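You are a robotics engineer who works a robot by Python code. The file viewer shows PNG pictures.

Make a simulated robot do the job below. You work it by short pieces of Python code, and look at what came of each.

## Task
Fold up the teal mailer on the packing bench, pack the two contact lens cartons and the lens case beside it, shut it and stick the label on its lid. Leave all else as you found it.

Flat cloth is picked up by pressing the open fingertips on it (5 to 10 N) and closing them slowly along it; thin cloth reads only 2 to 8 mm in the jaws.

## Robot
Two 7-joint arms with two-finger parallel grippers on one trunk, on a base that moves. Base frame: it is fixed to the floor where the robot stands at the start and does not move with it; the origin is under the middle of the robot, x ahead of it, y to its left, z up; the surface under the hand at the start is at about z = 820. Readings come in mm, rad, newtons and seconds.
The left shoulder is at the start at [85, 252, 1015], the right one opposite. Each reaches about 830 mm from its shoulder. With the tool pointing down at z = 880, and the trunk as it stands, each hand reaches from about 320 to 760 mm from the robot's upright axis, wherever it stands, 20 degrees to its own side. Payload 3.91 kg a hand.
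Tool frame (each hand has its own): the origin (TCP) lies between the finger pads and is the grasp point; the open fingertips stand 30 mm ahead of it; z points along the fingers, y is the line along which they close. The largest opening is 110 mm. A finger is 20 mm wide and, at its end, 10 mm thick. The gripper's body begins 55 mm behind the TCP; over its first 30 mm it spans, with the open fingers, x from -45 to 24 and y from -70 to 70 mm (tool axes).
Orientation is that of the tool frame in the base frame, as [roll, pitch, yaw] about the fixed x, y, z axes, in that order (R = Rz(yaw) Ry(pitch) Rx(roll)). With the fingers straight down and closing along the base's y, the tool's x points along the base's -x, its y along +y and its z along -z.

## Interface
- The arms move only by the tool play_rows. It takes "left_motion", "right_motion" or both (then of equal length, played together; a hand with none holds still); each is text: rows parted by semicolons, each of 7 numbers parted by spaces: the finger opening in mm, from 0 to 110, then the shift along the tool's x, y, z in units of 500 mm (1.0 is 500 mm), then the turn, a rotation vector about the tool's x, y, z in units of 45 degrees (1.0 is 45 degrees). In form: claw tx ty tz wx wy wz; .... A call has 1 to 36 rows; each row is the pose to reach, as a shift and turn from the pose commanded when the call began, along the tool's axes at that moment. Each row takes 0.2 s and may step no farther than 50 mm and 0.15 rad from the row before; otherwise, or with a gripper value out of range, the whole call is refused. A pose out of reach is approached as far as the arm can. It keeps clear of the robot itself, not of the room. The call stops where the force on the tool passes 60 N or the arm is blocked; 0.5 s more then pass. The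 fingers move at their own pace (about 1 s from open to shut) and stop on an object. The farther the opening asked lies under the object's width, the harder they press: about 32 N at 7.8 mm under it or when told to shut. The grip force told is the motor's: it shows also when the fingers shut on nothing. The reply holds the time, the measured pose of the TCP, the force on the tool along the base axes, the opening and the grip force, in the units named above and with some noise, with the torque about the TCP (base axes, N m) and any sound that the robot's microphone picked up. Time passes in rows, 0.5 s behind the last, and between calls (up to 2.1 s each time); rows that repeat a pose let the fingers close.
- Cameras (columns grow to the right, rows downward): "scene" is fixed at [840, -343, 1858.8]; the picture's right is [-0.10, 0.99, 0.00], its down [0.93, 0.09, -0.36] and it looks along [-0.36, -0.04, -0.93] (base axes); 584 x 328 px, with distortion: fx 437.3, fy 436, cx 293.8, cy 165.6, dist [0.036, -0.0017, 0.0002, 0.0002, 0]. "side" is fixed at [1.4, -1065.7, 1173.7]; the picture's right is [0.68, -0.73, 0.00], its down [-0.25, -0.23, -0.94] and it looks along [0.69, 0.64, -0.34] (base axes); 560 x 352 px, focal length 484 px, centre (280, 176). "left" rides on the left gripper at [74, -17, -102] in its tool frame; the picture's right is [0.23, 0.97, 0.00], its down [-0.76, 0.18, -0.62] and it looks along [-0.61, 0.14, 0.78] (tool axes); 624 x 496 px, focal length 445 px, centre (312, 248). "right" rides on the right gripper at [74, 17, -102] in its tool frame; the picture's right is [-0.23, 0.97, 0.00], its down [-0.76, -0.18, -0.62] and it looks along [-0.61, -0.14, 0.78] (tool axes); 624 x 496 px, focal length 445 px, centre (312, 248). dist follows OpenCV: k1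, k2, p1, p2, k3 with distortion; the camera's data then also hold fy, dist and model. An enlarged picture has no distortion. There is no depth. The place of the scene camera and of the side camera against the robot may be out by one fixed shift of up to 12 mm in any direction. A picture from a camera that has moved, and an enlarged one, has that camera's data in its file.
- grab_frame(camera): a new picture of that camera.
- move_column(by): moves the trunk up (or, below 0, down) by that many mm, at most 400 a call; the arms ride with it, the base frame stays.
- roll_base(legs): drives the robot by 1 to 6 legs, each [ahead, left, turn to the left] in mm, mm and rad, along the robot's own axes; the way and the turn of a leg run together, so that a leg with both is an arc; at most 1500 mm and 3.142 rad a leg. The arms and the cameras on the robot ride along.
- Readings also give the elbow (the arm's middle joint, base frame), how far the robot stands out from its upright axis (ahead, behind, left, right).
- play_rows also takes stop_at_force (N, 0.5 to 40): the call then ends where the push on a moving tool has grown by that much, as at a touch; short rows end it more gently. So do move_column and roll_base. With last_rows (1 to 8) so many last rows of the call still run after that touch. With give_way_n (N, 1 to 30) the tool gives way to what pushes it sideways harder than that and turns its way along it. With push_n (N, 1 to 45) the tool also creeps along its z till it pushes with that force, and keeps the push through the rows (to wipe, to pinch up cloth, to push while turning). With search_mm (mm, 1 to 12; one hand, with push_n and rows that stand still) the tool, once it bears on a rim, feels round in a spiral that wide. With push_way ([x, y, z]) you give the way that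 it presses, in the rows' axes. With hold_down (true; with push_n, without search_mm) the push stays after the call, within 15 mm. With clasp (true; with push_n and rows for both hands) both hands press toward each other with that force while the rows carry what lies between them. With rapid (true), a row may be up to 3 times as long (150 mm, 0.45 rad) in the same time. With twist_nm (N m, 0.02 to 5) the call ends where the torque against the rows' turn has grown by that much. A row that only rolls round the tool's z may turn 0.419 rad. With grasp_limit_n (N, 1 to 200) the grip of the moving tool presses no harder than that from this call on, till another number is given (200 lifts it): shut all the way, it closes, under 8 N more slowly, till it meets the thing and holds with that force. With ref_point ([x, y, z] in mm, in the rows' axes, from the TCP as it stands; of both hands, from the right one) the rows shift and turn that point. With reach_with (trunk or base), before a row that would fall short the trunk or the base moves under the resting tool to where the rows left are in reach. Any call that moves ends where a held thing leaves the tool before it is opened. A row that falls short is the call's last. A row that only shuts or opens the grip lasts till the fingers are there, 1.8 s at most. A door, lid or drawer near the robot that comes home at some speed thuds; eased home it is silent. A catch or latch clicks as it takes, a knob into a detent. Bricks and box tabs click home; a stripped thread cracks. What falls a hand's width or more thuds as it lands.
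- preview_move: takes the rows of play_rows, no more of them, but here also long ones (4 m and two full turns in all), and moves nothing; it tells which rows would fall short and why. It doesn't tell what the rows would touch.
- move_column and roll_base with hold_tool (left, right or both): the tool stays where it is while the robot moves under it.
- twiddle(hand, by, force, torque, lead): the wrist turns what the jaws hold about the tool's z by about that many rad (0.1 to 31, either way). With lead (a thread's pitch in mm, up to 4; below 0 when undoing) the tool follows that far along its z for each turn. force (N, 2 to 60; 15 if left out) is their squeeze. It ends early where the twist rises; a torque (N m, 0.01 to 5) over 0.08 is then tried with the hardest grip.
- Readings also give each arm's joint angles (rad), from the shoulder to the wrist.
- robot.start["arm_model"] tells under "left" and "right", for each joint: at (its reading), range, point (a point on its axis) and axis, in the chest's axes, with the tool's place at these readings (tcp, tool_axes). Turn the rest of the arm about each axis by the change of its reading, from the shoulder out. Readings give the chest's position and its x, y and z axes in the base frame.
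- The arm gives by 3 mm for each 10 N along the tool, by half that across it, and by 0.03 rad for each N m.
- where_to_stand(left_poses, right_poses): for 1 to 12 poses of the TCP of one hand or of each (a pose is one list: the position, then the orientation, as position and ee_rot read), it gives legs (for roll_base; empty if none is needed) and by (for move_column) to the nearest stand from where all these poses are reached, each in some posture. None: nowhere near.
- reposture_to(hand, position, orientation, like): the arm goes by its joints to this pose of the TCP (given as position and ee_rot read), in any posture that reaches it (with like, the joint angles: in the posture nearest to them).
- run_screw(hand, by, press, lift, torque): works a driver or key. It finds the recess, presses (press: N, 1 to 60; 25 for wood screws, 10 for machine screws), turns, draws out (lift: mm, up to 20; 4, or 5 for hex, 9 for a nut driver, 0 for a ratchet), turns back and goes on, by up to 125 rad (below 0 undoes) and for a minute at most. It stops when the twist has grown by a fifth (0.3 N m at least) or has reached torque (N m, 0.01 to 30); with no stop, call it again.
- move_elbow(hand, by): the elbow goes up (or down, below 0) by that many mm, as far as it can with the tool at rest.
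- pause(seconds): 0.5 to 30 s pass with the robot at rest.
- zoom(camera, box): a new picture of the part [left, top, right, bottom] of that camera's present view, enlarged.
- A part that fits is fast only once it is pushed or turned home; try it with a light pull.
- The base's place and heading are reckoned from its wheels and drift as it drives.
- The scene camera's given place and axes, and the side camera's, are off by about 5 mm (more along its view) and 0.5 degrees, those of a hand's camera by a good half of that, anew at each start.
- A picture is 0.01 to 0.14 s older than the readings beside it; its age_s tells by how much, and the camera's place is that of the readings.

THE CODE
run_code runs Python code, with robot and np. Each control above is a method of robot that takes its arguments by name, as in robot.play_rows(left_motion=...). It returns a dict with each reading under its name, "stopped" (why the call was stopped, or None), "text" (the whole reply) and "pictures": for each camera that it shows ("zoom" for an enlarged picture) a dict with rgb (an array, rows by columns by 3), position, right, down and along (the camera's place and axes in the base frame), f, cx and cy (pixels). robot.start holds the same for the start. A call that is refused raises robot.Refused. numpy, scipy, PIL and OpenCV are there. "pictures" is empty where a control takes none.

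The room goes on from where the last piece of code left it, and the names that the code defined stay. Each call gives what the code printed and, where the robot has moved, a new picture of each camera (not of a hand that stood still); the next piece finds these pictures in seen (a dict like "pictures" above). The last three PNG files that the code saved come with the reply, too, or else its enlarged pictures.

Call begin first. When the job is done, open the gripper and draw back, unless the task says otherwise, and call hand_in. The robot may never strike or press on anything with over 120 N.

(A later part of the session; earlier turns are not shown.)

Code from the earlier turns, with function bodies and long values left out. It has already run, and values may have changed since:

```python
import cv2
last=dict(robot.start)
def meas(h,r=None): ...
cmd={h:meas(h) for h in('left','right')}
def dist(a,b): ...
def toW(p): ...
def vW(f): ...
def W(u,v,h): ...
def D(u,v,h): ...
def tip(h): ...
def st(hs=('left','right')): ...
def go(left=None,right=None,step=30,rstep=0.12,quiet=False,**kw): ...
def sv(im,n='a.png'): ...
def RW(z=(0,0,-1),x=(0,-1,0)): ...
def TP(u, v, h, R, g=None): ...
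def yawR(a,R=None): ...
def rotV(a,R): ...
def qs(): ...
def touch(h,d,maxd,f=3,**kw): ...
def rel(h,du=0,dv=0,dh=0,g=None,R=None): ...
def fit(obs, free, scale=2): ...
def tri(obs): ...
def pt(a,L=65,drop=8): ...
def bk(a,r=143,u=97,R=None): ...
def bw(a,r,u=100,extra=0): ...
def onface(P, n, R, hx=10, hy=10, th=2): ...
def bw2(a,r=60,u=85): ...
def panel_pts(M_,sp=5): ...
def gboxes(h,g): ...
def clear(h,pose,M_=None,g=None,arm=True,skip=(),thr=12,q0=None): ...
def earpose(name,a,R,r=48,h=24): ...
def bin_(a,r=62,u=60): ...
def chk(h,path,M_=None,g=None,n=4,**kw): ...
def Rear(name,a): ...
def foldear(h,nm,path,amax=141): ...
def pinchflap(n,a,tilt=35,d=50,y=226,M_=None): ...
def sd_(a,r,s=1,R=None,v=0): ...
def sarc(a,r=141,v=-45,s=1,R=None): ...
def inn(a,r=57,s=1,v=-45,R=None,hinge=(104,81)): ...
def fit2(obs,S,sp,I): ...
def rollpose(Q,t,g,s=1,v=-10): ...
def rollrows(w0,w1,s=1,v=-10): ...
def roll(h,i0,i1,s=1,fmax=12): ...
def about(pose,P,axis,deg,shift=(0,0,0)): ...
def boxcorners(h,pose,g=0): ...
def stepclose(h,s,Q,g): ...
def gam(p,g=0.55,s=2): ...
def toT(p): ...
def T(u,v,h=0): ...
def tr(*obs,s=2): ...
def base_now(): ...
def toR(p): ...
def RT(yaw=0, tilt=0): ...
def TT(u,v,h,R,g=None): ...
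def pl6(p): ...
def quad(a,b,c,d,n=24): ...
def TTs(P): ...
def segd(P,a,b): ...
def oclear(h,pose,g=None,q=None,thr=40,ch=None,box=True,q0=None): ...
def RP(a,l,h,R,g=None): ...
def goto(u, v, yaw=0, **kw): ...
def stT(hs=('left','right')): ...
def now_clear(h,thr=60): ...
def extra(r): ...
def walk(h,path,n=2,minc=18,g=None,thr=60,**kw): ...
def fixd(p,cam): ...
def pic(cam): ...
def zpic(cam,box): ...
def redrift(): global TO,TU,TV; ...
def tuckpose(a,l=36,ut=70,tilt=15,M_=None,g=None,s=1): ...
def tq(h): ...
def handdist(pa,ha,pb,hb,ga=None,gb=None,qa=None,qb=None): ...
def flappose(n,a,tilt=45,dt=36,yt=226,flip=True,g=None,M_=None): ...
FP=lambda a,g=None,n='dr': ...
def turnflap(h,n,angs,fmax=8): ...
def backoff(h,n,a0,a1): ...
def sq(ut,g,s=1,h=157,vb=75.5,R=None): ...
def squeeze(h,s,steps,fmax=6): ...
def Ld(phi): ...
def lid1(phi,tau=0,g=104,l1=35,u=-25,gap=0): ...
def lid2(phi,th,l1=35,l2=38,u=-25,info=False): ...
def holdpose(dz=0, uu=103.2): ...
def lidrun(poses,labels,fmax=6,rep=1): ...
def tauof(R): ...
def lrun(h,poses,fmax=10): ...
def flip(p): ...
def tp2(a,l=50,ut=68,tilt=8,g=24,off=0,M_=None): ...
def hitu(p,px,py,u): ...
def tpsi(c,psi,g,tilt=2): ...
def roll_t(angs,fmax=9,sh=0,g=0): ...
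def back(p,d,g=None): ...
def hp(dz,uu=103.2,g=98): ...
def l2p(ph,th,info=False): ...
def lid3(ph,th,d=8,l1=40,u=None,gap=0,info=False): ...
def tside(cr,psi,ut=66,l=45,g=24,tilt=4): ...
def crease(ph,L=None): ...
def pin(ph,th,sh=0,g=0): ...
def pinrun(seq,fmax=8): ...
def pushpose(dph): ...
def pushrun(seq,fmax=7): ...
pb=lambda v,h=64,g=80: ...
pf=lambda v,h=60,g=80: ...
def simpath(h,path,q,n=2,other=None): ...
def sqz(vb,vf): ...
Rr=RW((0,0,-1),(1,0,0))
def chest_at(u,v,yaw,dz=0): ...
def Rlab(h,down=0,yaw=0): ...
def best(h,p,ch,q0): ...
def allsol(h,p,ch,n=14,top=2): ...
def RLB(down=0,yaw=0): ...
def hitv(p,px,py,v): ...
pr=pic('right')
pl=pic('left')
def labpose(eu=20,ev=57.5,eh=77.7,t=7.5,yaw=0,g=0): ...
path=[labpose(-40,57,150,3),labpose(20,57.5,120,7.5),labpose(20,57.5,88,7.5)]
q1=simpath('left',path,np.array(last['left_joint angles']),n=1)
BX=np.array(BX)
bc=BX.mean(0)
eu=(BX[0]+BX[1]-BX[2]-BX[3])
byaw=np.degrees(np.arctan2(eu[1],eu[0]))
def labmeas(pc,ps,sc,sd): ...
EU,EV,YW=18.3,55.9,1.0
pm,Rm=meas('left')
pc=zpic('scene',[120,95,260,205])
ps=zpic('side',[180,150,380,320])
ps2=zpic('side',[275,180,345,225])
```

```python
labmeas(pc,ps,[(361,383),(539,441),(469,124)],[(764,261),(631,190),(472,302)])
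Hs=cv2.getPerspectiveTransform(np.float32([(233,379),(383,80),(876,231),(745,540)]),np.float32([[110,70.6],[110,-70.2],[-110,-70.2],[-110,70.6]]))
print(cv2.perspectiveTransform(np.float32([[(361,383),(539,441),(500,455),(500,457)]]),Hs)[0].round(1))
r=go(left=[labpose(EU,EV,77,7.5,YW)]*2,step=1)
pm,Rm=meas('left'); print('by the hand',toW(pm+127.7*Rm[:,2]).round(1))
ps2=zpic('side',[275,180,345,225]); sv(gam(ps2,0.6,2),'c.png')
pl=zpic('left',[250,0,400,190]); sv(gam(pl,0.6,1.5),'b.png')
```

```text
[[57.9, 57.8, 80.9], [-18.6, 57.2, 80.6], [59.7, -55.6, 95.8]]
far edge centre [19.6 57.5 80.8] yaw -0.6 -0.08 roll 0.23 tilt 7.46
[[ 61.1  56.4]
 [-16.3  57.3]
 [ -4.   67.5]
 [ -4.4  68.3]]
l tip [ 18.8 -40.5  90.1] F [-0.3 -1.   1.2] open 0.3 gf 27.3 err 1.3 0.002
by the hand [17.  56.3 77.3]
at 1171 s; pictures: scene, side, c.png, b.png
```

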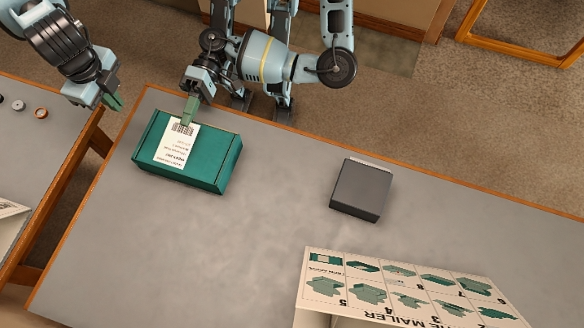

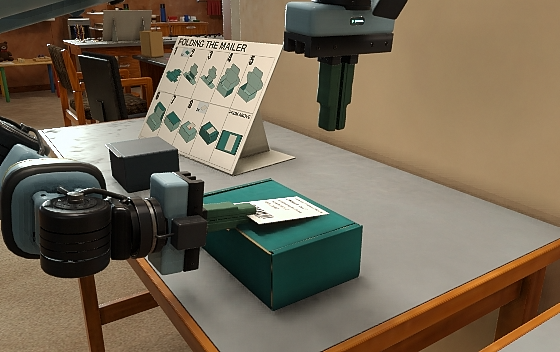

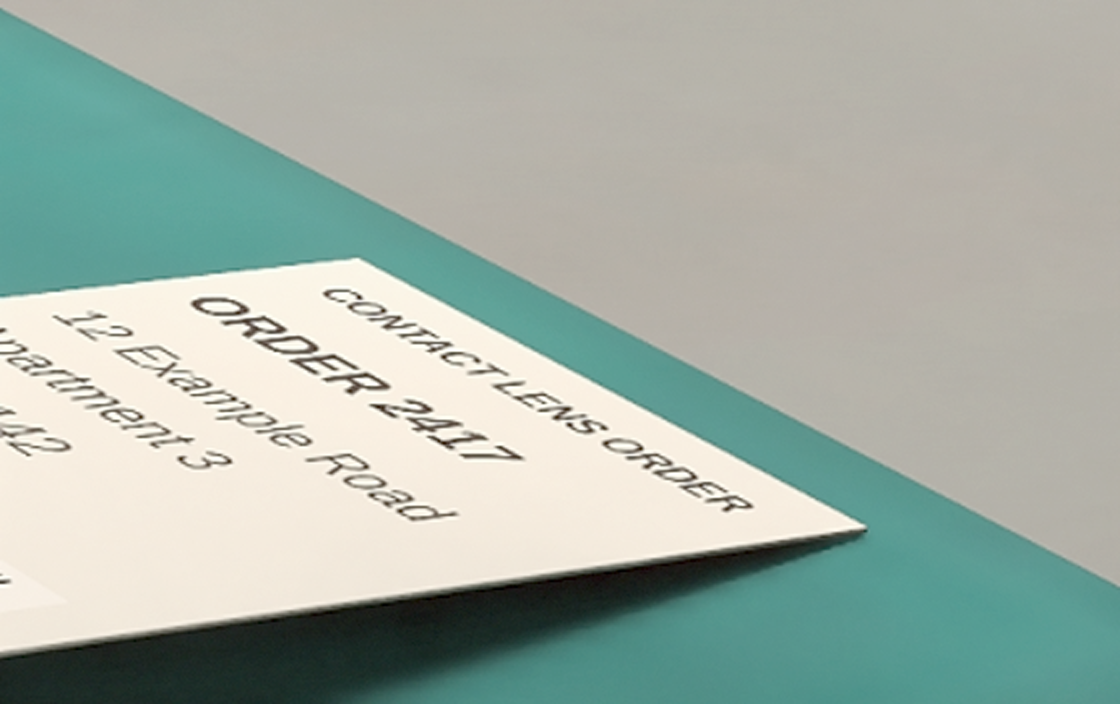

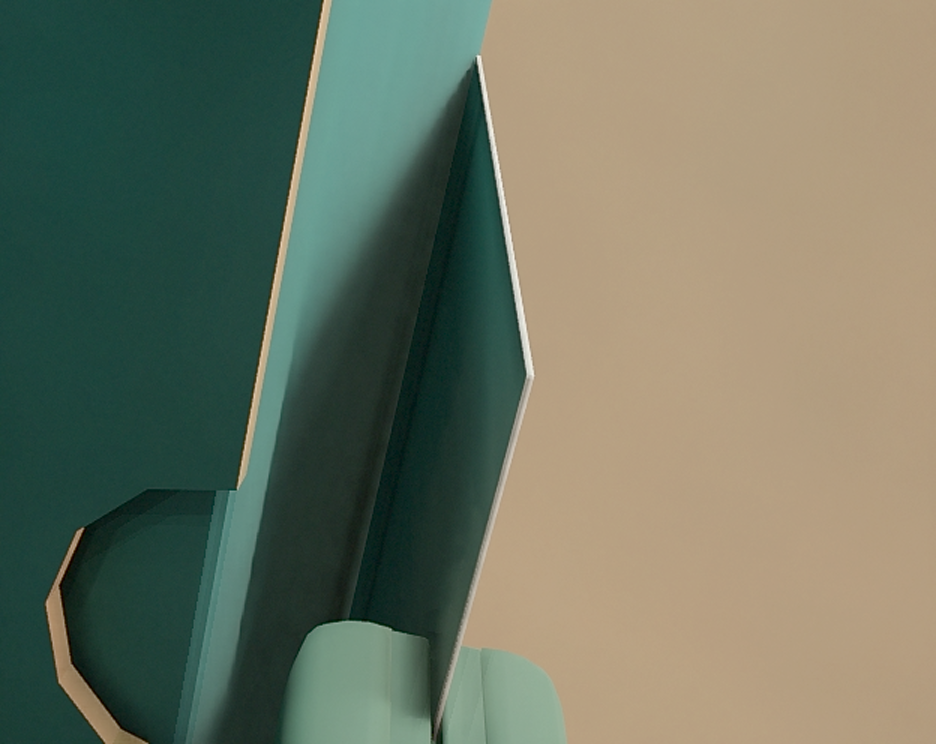

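```python
path=[TP(50,45,160,Rr,3),TP(18,54,110,Rr,3),TP(18,54,87,Rr,3)]
q1=simpath('right',path,np.array(last['right_joint angles']),n=1)
print([handdist(p,'right',meas('left'),'left',3,0,q1,np.array(last['left_joint angles'])) for p in path])
r=go(right=path,step=12); st()
r=touch('right',D(0,0,-1),11,f=2.5); st()
ps2=zpic('side',[240,170,350,240]); sv(gam(ps2,0.6,2),'c.png')
```

```text
r [ 50.  45. 160.] [ 2.19  0.03 -1.8   0.91 -1.29  1.51  2.51] []
r [ 18.  54. 110.] [ 2.09 -0.12 -1.83  0.68 -1.31  1.47  2.44] [(32, 'tipA', 'box')]
r [18. 54. 87.] [ 2.05 -0.12 -1.84  0.67 -1.33  1.44  2.44] [(9, 'tipA', 'box')]
[95, 82, 78]
r tip [16.8 51.  87.5] F [-0.1  0.2  1. ] open 2.8 gf 0.0 err 3.4 0.004
l tip [ 18.8 -40.6  89.9] F [-0.7  0.3  0.4] open 0.3 gf 27.3 err 1.2 0.002
r tip [16.8 51.  87.5] F [-0.1  0.2  1. ] open 2.8 gf 0.0 err 3.4 0.004
  >> ["stopped in row 4 (right hand): the force on the tool changed by as much as was asked; the commanded pose now lies on the row's line, as far along as the tool got"]
STOPPED stopped in row 4 (right hand): the force on the tool changed by as much as was asked; the commanded pose now lies on the row's line, as far along as the tool got
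r tip [16.1 52.3 80.1] F [-0.7 -0.1  1.1] open 2.8 gf 0.1 err 0.0 0.000
l tip [ 18.8 -40.6  89.8] F [0.4 0.4 0.9] open 0.3 gf 26.8 err 1.2 0.002
r tip [16.1 52.3 80.1] F [-0.7 -0.1  1.1] open 2.8 gf 0.1 err 0.0 0.000
at 1176 s; pictures: scene, right, side, c.png
```

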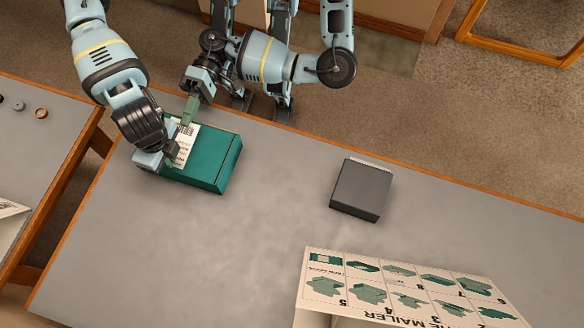

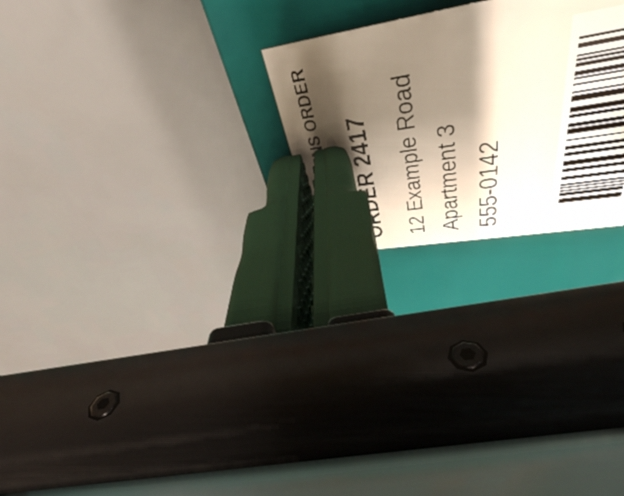

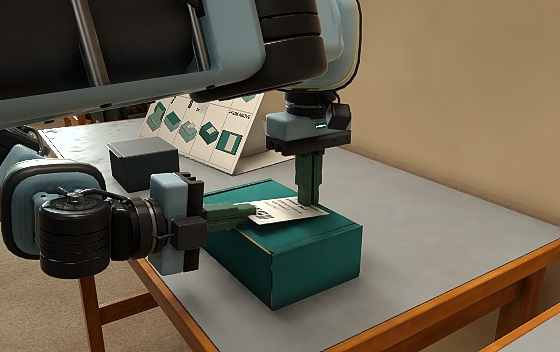

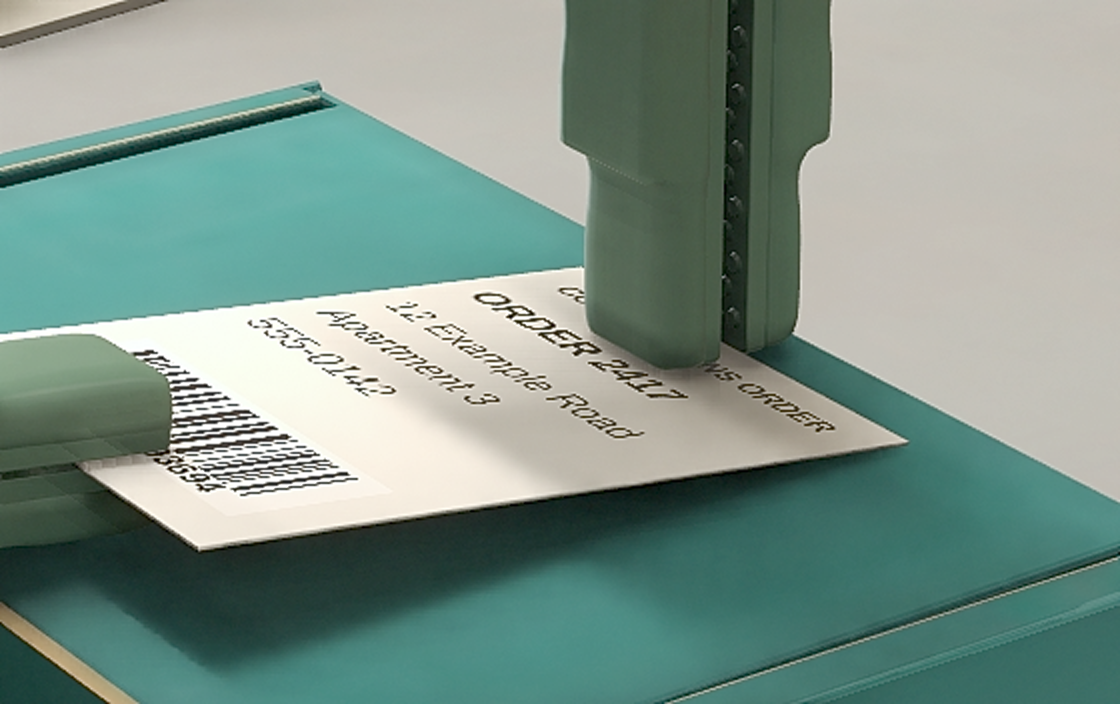

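```python
r=go(right=[rel('right',0,0,-1.8)]*3,step=2); 
r=go(left=[rel('left',0,0,1.0,g=5)]*3,step=2); st()
ps2=zpic('side',[225,170,350,250]); sv(gam(ps2,0.6,2),'a.png')
r=go(right=[rel('right',0,0,-1.2)]*2,step=2)
p=cmd['left']
for d in (5,10,15,20,30):
    r=go(left=[(p[0]-D(0,d,0),p[1],5)],step=2.5,quiet=True); print(d,tip('left').round(1),vW(last['left_force']).round(1),'R',tip('right').round(1),vW(last['right_force']).round(1))
    if r['stopped']: break
ps2=zpic('side',[225,170,350,250]); sv(gam(ps2,0.6,2),'c.png')
```

```text
r tip [16.1 52.3 79.8] F [-0.2  0.1  4.2] open 2.8 gf 0.1 err 1.5 0.000
l tip [ 19.4 -41.8  90.2] F [ 0.4 -0.3 -0.3] open 4.1 gf 0.5 err 1.1 0.003
l tip [ 19.4 -41.8  90.2] F [ 0.4 -0.3 -0.3] open 4.1 gf 0.5 err 1.1 0.003
r tip [17.1 53.2 79.7] F [-0.3 -0.9  2.9] open 2.8 gf 0.1 err 1.9 0.000
r tip [17.1 53.1 79.6] F [0.6 0.4 4. ] open 2.8 gf 0.1 err 2.8 0.000
5 [ 18.2 -45.3  91.3] [ 0.1 -1.2 -1.7] R [17.1 53.  79.5] [-0.7  0.4  4. ]
10 [ 18.7 -50.8  91.1] [-0.2 -0.5  0.1] R [17.1 53.  79.4] [ 0.  -0.2  4.3]
15 [ 18.5 -56.2  90.8] [-0.5  0.2 -0.1] R [16.2 51.7 77.8] [-0.8 -0.6  2.8]
20 [ 19.1 -62.8  91.4] [0.2 0.1 0.6] R [16.2 51.7 77.9] [ 0.1 -0.5  1.3]
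30 [ 18.5 -72.7  89.6] [0.1 0.7 0. ] R [16.2 51.7 77.9] [-0.5 -1.2  1.6]
at 1183 s; pictures: scene, left, side, a.png, c.png
```

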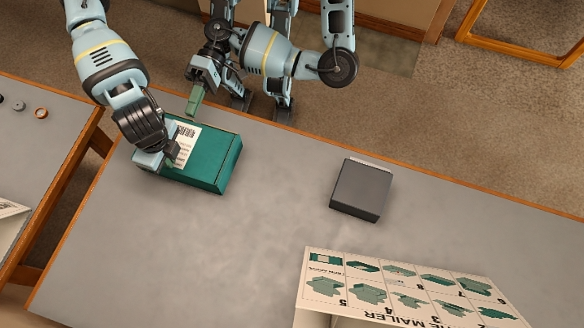

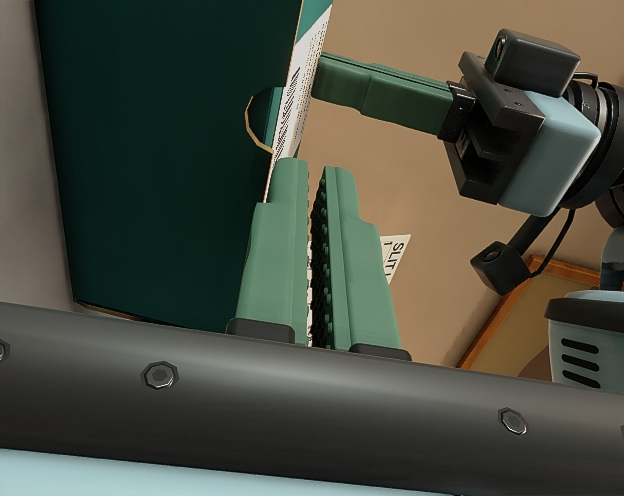

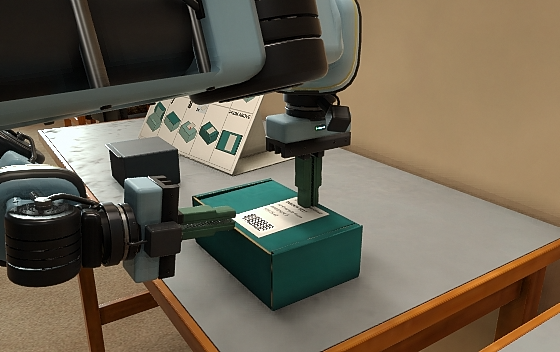

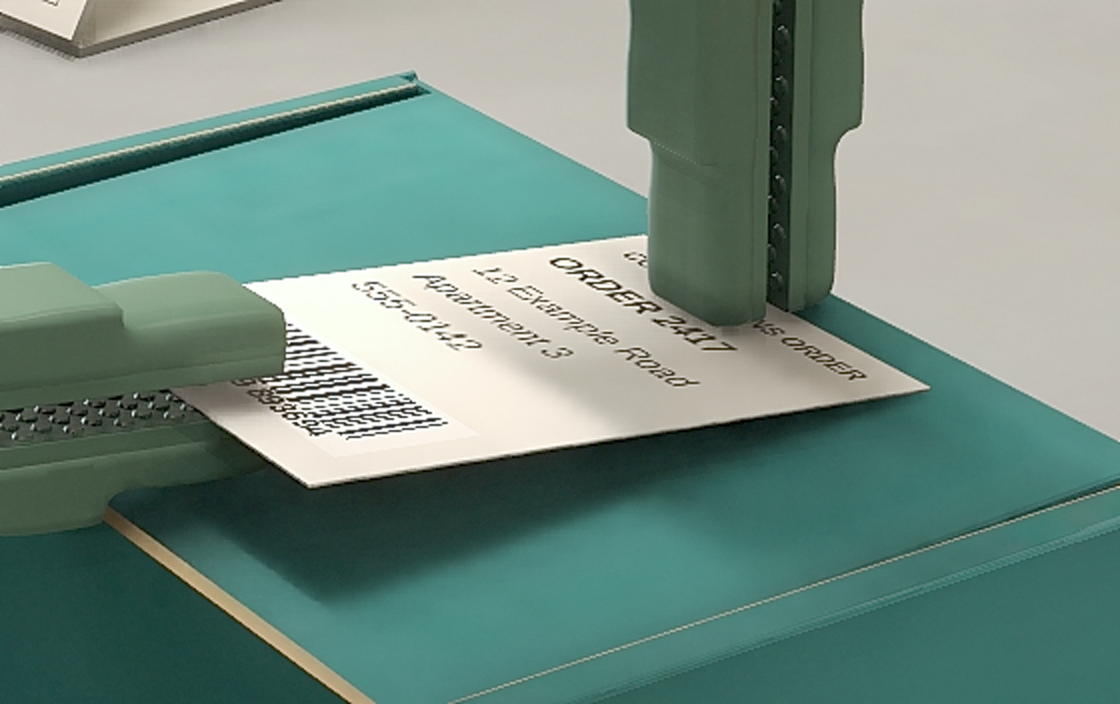

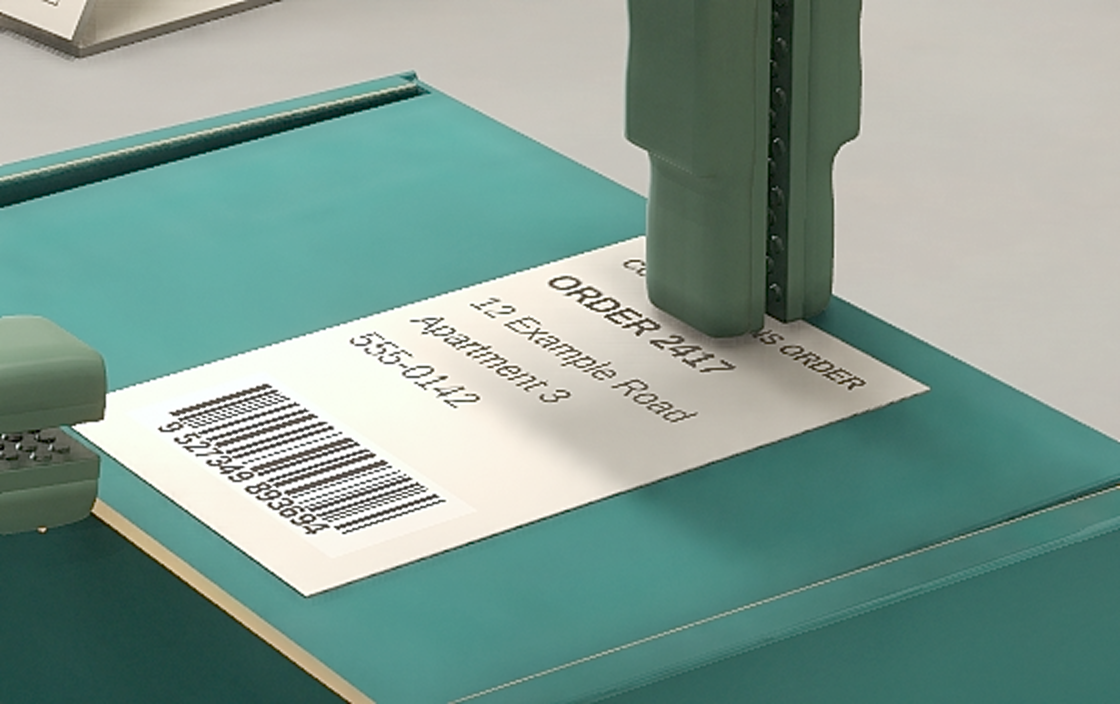

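```python
p=cmd['left']
r=go(left=[(p[0]+D(0,-15,10),p[1],5),TP(-130,-85,160,RLB(5),30)],step=12); qs()
r=go(right=[rel('right',0,0,6),rel('right',0,0,30),TP(110,10,200,rotV(5,Rr),40)],step=10)
pc=zpic('scene',[120,95,260,205]); sv(gam(pc,0.7,2),'a.png')
```

```text
l tip [-131.6  -86.7  160.7] F [ 0.6  0.4 -0.4] open 30.3 gf 0.1 err 2.4 0.002
l [1.37, 0.904, -1.546, 2.436, -0.531, -1.447, -0.002] elbow [-432. -370.  201.]
r [2.032, -0.124, -1.84, 0.674, -1.344, 1.421, 2.443] elbow [ 230. -168.  336.]
r tip [112.8  11.2 200.2] F [-0.3  0.4 -0.6] open 39.8 gf 0.1 err 3.1 0.002
at 1190 s; pictures: scene, right, left, side, a.png
```

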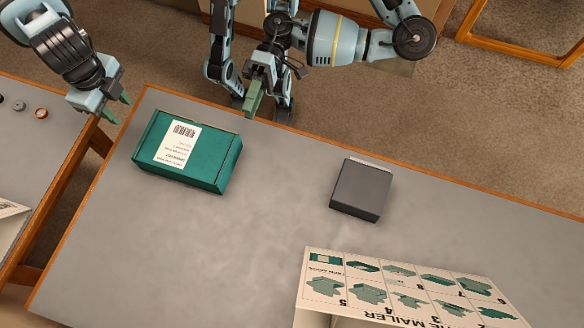

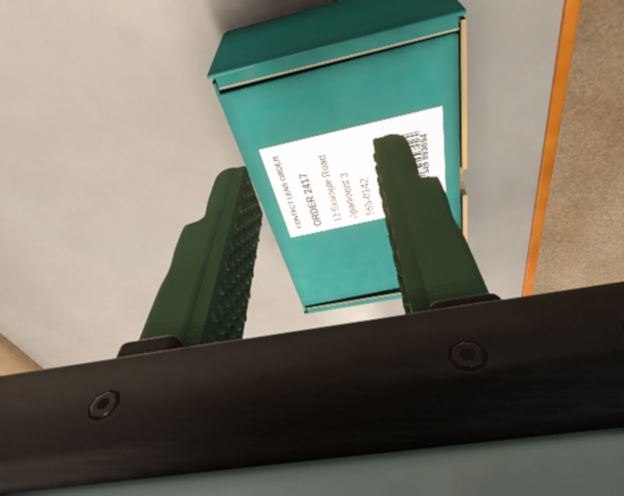

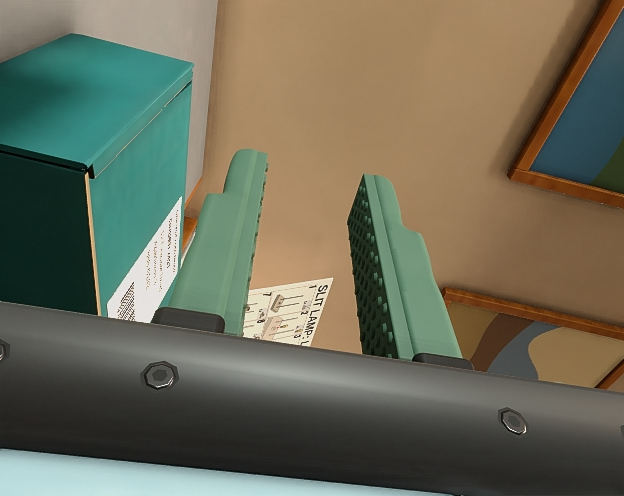

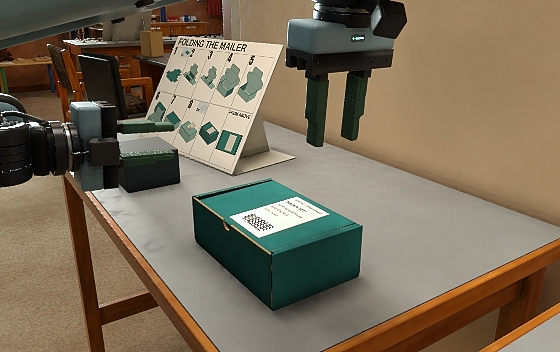

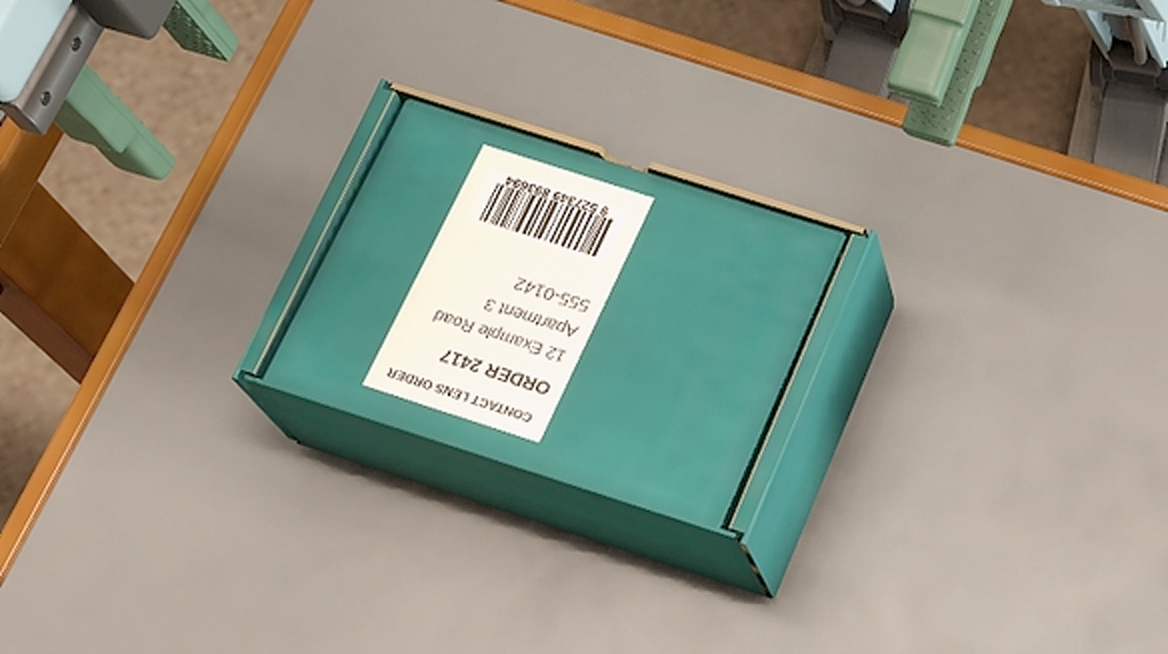

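```python
Lc=cv2.perspectiveTransform(np.float32([[(362,384),(541,442),(655,197),(484,144)]]),Hs)[0]; print(Lc.round(1).tolist(),Lc.mean(0).round(1))
Rp2=rotV(0,Rr)
def press(u,v,F=7,g=3):
    r=go(right=[TP(u,v,88,Rp2,g)],step=12,quiet=True)
    r=go(right=[TP(u,v,80,Rp2,g)],step=4,quiet=True); h=80; log=[]
    while h>66:
        h-=2; r=go(right=[TP(u,v,h,Rp2,g)]*3,step=2,quiet=True); f=last['right_force'][2]; log.append((round(float(tip('right')[2]),1),round(f,1)))
        if f>F or r['stopped']: break
    r=go(right=[TP(u,v,h,Rp2,g)]*4,step=2,quiet=True)
    print((u,v),tip('right').round(1),log)
    r=go(right=[TP(u,v,88,Rp2,g)],step=4,quiet=True)
r=go(right=[TP(40,0,130,Rp2,3)],step=20)
press(19,0,7)
ps2=zpic('side',[180,150,380,320]); sv(gam(ps2,0.6,2),'c.png')
```

```text
[[60.5, 56.70000076293945], [-17.200000762939453, 57.400001525878906], [-18.0, -56.0], [58.29999923706055, -56.20000076293945]] [20.9  0.5]
r tip [ 40.7   0.9 131.6] F [-1.   0.   0.6] open 3.7 gf 0.1 err 2.1 0.008
(19, 0) [20.3  0.9 76.3] [(78.0, 1.1), (76.8, 0.3), (76.4, 3.7), (76.3, 8.4)]
at 1199 s; pictures: scene, right, side, c.png
```

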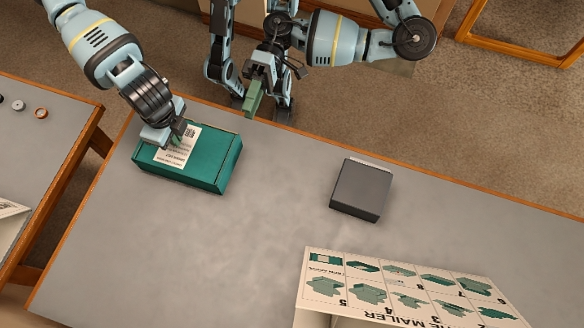

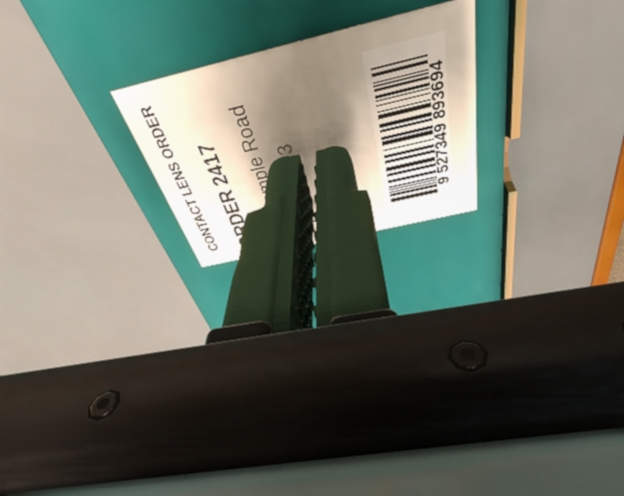

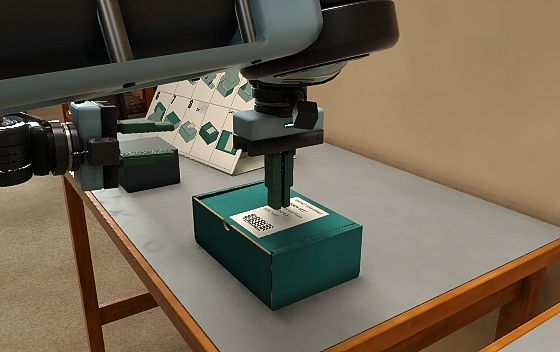

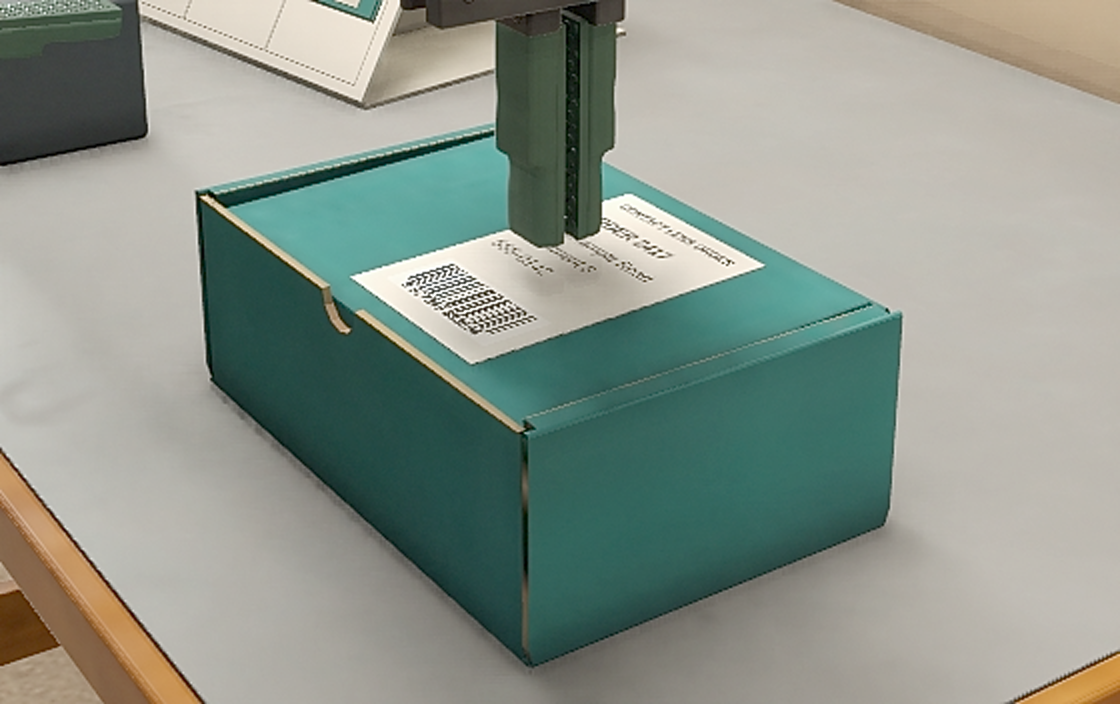

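```python
for u,v in ((44,43),(19,43),(-6,43),(-6,0),(-6,-43),(19,-43),(44,-43),(44,0),(19,0)):
    press(u,v,9)
r=go(right=[TP(40,0,130,Rp2,3),TP(110,10,200,rotV(5,Rr),3)],step=20)
pc1=zpic('scene',[120,95,260,205]); sv(gam(pc1,0.7,2),'a.png')
ps2=zpic('side',[180,150,380,320]); sv(gam(ps2,0.6,2),'c.png')
```

```text
(44, 43) [43.9 43.3 77.8] [(77.4, 0.1), (78.2, 2.1), (78.0, 5.2), (77.8, 8.6), (77.8, 12.7)]
(19, 43) [19.6 44.7 77.3] [(78.7, -0.6), (77.8, 2.1), (77.5, 6.6), (77.5, 7.9), (77.3, 12.6)]
(-6, 43) [-4.6 43.2 77.2] [(78.7, -0.4), (77.5, 3.1), (77.3, 6.0), (77.1, 9.7)]
(-6, 0) [-3.5  0.8 75. ] [(78.0, 0.5), (75.5, 0.1), (75.2, 4.0), (75.0, 7.5), (75.0, 10.0)]
(-6, -43) [ -4.5 -41.5  73.8] [(79.0, -0.2), (76.3, -0.7), (75.1, 0.2), (74.7, 3.3), (73.9, 6.9), (73.8, 9.6)]
(19, -43) [ 19.7 -43.4  73.6] [(77.6, -0.4), (77.4, 0.6), (76.4, -0.2), (73.9, 2.8), (73.7, 7.5), (73.6, 10.7)]
(44, -43) [ 45.7 -41.2  74.5] [(78.0, 0.3), (76.9, 0.0), (74.8, -0.5), (74.4, 2.8), (74.5, 8.3), (74.5, 10.7)]
(44, 0) [44.4  1.3 76.4] [(79.6, 0.7), (77.0, -0.3), (76.6, 2.6), (76.5, 6.1), (76.3, 9.5)]
(19, 0) [20.4  1.4 76.6] [(78.2, -0.2), (77.1, 0.6), (76.8, 4.1), (76.7, 5.4), (76.6, 10.3)]
r tip [112.1  12.5 200.3] F [0.3 1.  0.2] open 3.6 gf 0.1 err 3.3 0.002
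at 1272 s; pictures: scene, right, side, a.png, c.png
```

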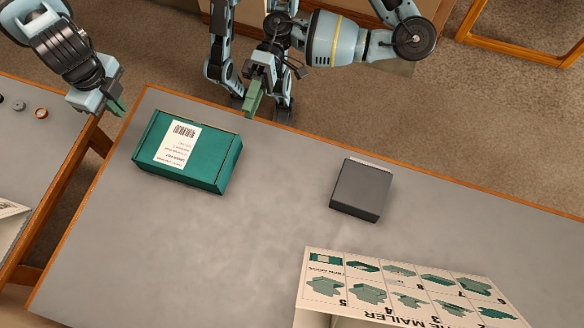

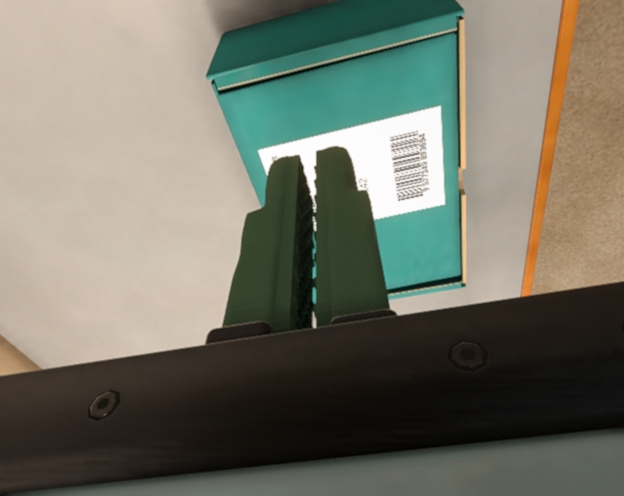

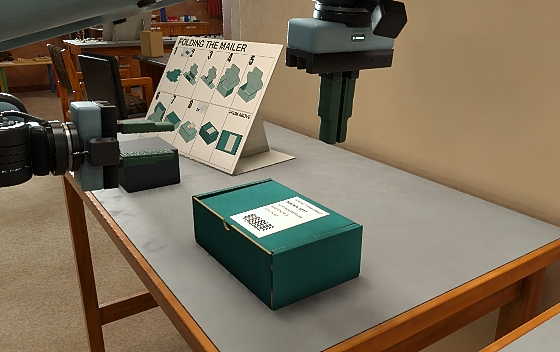

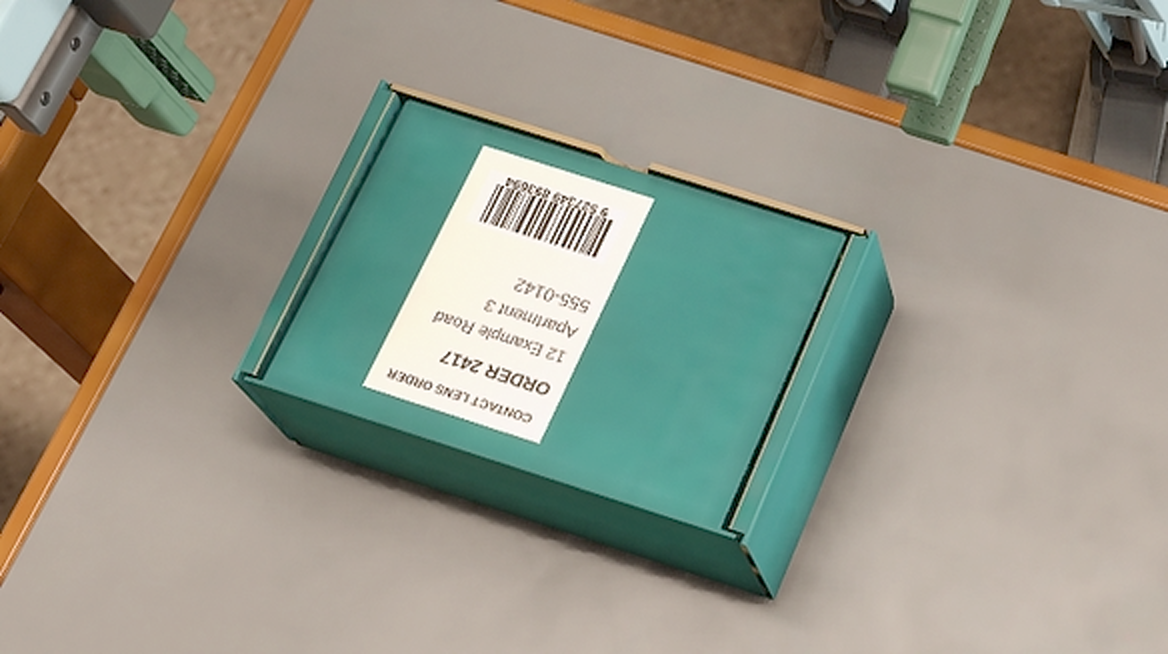

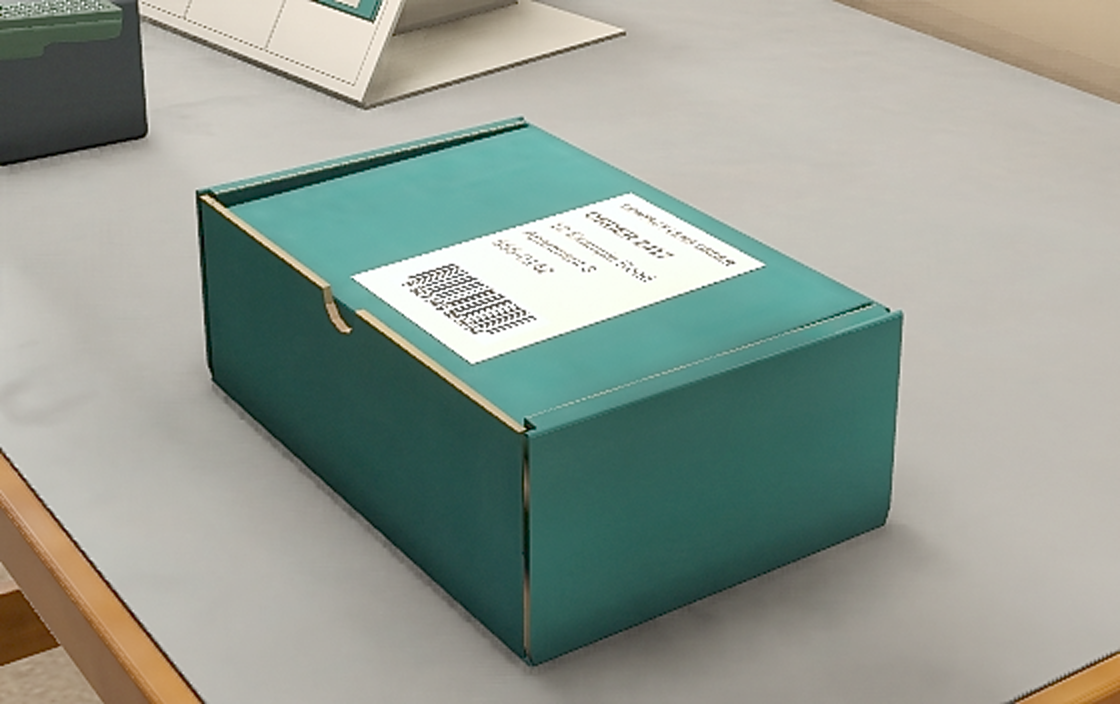

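```python
Rfen=RW((0,np.cos(np.radians(35)),-np.sin(np.radians(35))),(-1,0,0))
path=[TP(-135,-40,130,Rfen,3),TP(-130,-15,50,Rfen,3),TP(-122,-15,50,Rfen,3)]
q1=simpath('left',path,np.array(last['left_joint angles']),n=2); chk('left',path,thr=12)
print(handdist(path[-1],'left',TP(10,0,76,Rp2,3),'right',3,3,q1,None))
```

```text
l [-132.  -62.  145.] [ 1.51  0.88 -1.48  2.4  -0.08 -1.43 -0.09] []
l [-135.  -40.  130.] [ 1.62  0.85 -1.41  2.28  0.35 -1.39 -0.2 ] []
l [-133.  -28.   90.] [ 1.55  0.82 -1.45  2.19  0.25 -1.32 -0.18] [(13, 'tipB', 'box')]
l [-130.  -15.   50.] [ 1.49  0.78 -1.49  2.09  0.17 -1.25 -0.15] [(10, 'finA', 'box')]
l [-126.  -15.   50.] [ 1.49  0.77 -1.49  2.09  0.17 -1.25 -0.15] [(6, 'finA', 'box')]
l [-122.  -15.   50.] [ 1.49  0.76 -1.49  2.09  0.17 -1.26 -0.15] [(2, 'finA', 'box')]
 seg 1 [(8.7, 'finA', 'Sl'), (8.7, 'finB', 'Sl'), (9.7, 'finA', 'spl'), (9.7, 'finB', 'spl')]
 seg 2 [(0.7, 'finA', 'Sl'), (0.7, 'finB', 'Sl'), (1.7, 'finA', 'spl'), (1.7, 'finB', 'spl')]
71
at 1272 s; pictures: none, as the robot has not moved
```

```python
r=go(left=path[:2],step=12); r=go(left=[path[2]]*2,step=3)
r=go(right=[TP(40,0,130,Rp2,3),TP(28,0,88,Rp2,3)],step=15); r=go(right=[TP(28,0,80,Rp2,3),TP(28,0,73.5,Rp2,3),TP(28,0,73.5,Rp2,3)],step=2)
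for u in (25,22,19):
    r=go(right=[TP(u,0,73.5,Rp2,3)]*3,step=1.5,quiet=True); print(tip('right').round(1),vW(last['right_force']).round(1),'L',vW(last['left_force']).round(1))
r=go(right=[TP(20,0,80,Rp2,3),TP(20,0,90,Rp2,3)],step=4)
r=go(right=[TP(40,0,130,Rp2,3),TP(110,10,200,rotV(5,Rr),3)],left=[TP(-135,-15,50,Rfen,3),TP(-140,-40,140,Rfen,3)],step=10)
pc2=zpic('scene',[120,95,260,205]); sv(gam(pc2,0.7,2),'a.png')
```

```text
l tip [-130.   -13.8   49.3] F [ 0.4  0.5 -0.4] open 1.8 gf 0.1 err 1.4 0.006
l tip [-121.2  -13.9   50.1] F [ 0.6 -0.3 -1. ] open 1.8 gf 0.1 err 1.4 0.006
r tip [27.3  2.  88.6] F [-0.1  0.8 -0.6] open 3.6 gf 0.1 err 2.3 0.006
r tip [29.9  1.5 75.7] F [0.7 0.6 3.9] open 3.6 gf 0.0 err 3.4 0.006
[27.9  1.3 75.7] [ 2.2 -0.5  5.3] L [-0.5  0.1 -0.6]
[24.7  2.  75.4] [ 2.5 -0.1  3.6] L [-2.2  0.3 -0.1]
[21.4  1.6 75.9] [ 3.9 -0.8  4.8] L [-0.5 -0.6  0.1]
r tip [23.1  2.7 89.1] F [ 0.5 -0.2 -0.4] open 3.9 gf 0.0 err 4.4 0.007
l tip [-140.8  -40.9  139.8] F [0.6 0.  0. ] open 1.8 gf 0.0 err 1.2 0.005
r tip [112.4  11.4 200.7] F [ 0.2  0.7 -0.7] open 3.9 gf 0.0 err 2.8 0.003
at 1287 s; pictures: scene, left, side, a.png
```

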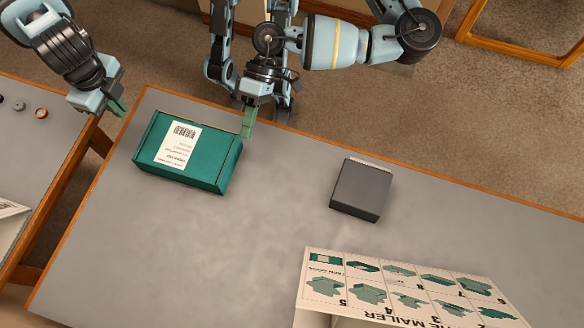

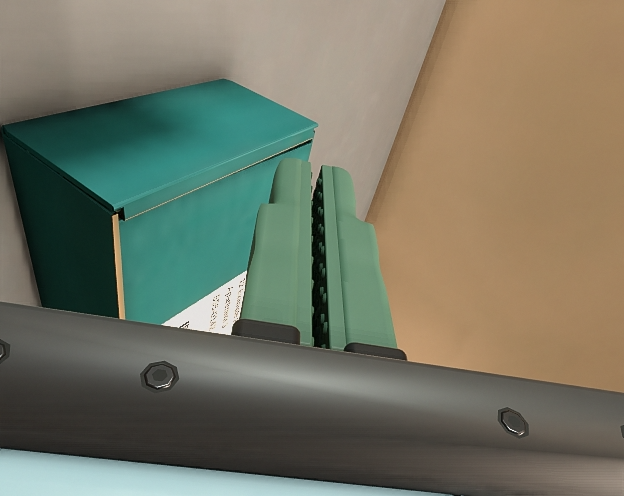

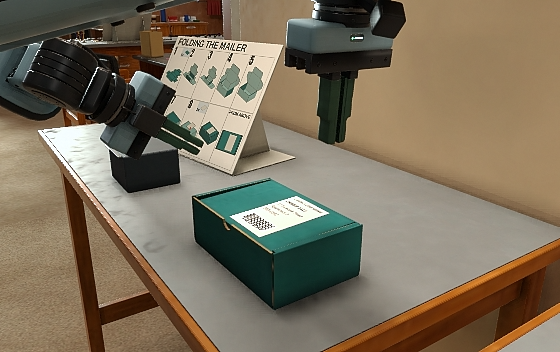

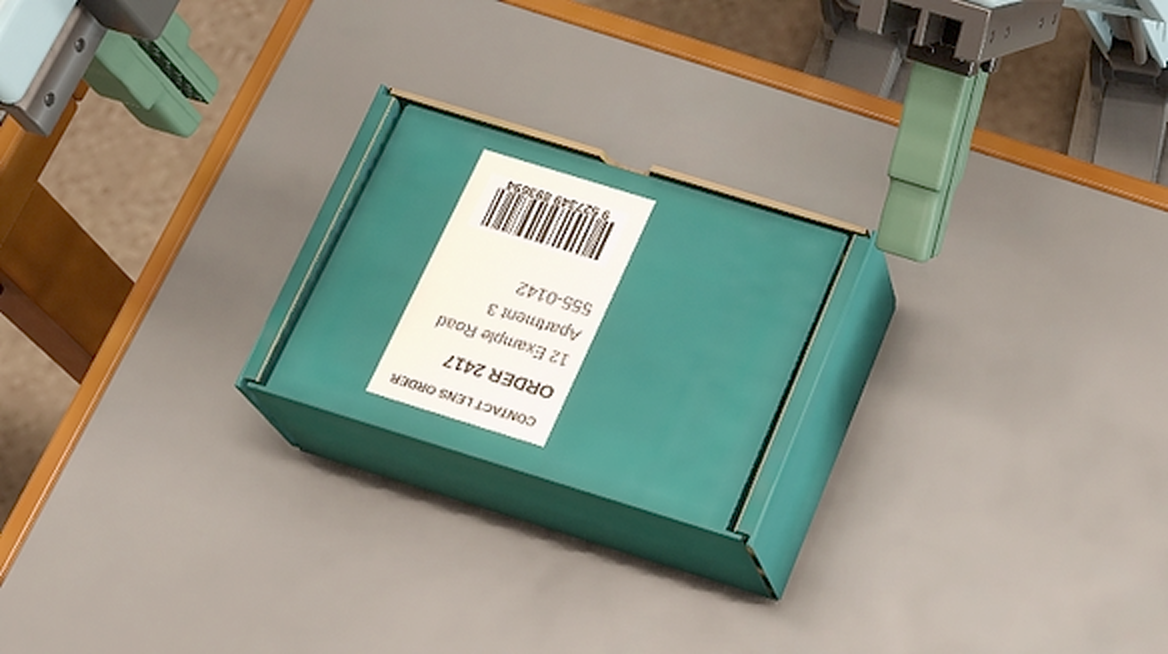

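```python
H2=cv2.getPerspectiveTransform(np.float32([(236,385),(385,85),(878,232),(749,542)]),np.float32([[110,70.6],[110,-70.2],[-110,-70.2],[-110,70.6]]))
print(cv2.perspectiveTransform(np.float32([[(366,390),(544,446),(656,200),(485,149)]]),H2)[0].mean(0).round(1))
r=go(left=[TP(-150,-60,220,Rfen,90)],right=[TP(130,-50,250,rotV(5,Rr),90)],step=20)
r=goto(-200,-600,0); stT()
robot.pause(seconds=20)
s0=robot.start['pictures']['scene']['rgb']; s1=robot.grab_frame(camera='scene')['pictures']['scene']['rgb']
sv(cv2.resize(np.vstack([s0,s1]),None,fx=1.7,fy=1.7,interpolation=cv2.INTER_CUBIC),'a.png')
pc3=zpic('scene',[120,95,260,205]); sv(gam(pc3,0.7,2),'b.png')
ps3=zpic('side',[180,150,380,320]); sv(gam(ps3,0.6,2),'c.png')
```

```text
[21.   0.8]
l tip [-151.2  -58.9  218.1] F [ 0.6  0.3 -0.1] open 90.1 gf 0.1 err 2.5 0.004
r tip [130.5 -46.7 251.6] F [0.5 0.1 0. ] open 89.4 gf 0.0 err 3.8 0.001
stopped in leg 1: the robot was blocked (the scanner: something stands in the base's way); the commanded pose is now the measured one ["stopped in leg 1: the robot was blocked (the scanner: something stands in the base's way); the commanded pose is now the measured one"] base T [-184. -554.    0.] yaw 4.7 t 1295.0
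l tipT [-414.4  -40.3  220. ] elbow [-704. -314.  288.] F [0.1 0.6 0.4] open 90.1 gf 0.0
r tipT [-131.9  -29.   251.3] elbow [ 160. -170.  443.] F [-0.4  0.2 -0.7] open 89.4 gf 0.0
at 1315 s; pictures: scene, right, left, side, a.png, b.png, c.png
```

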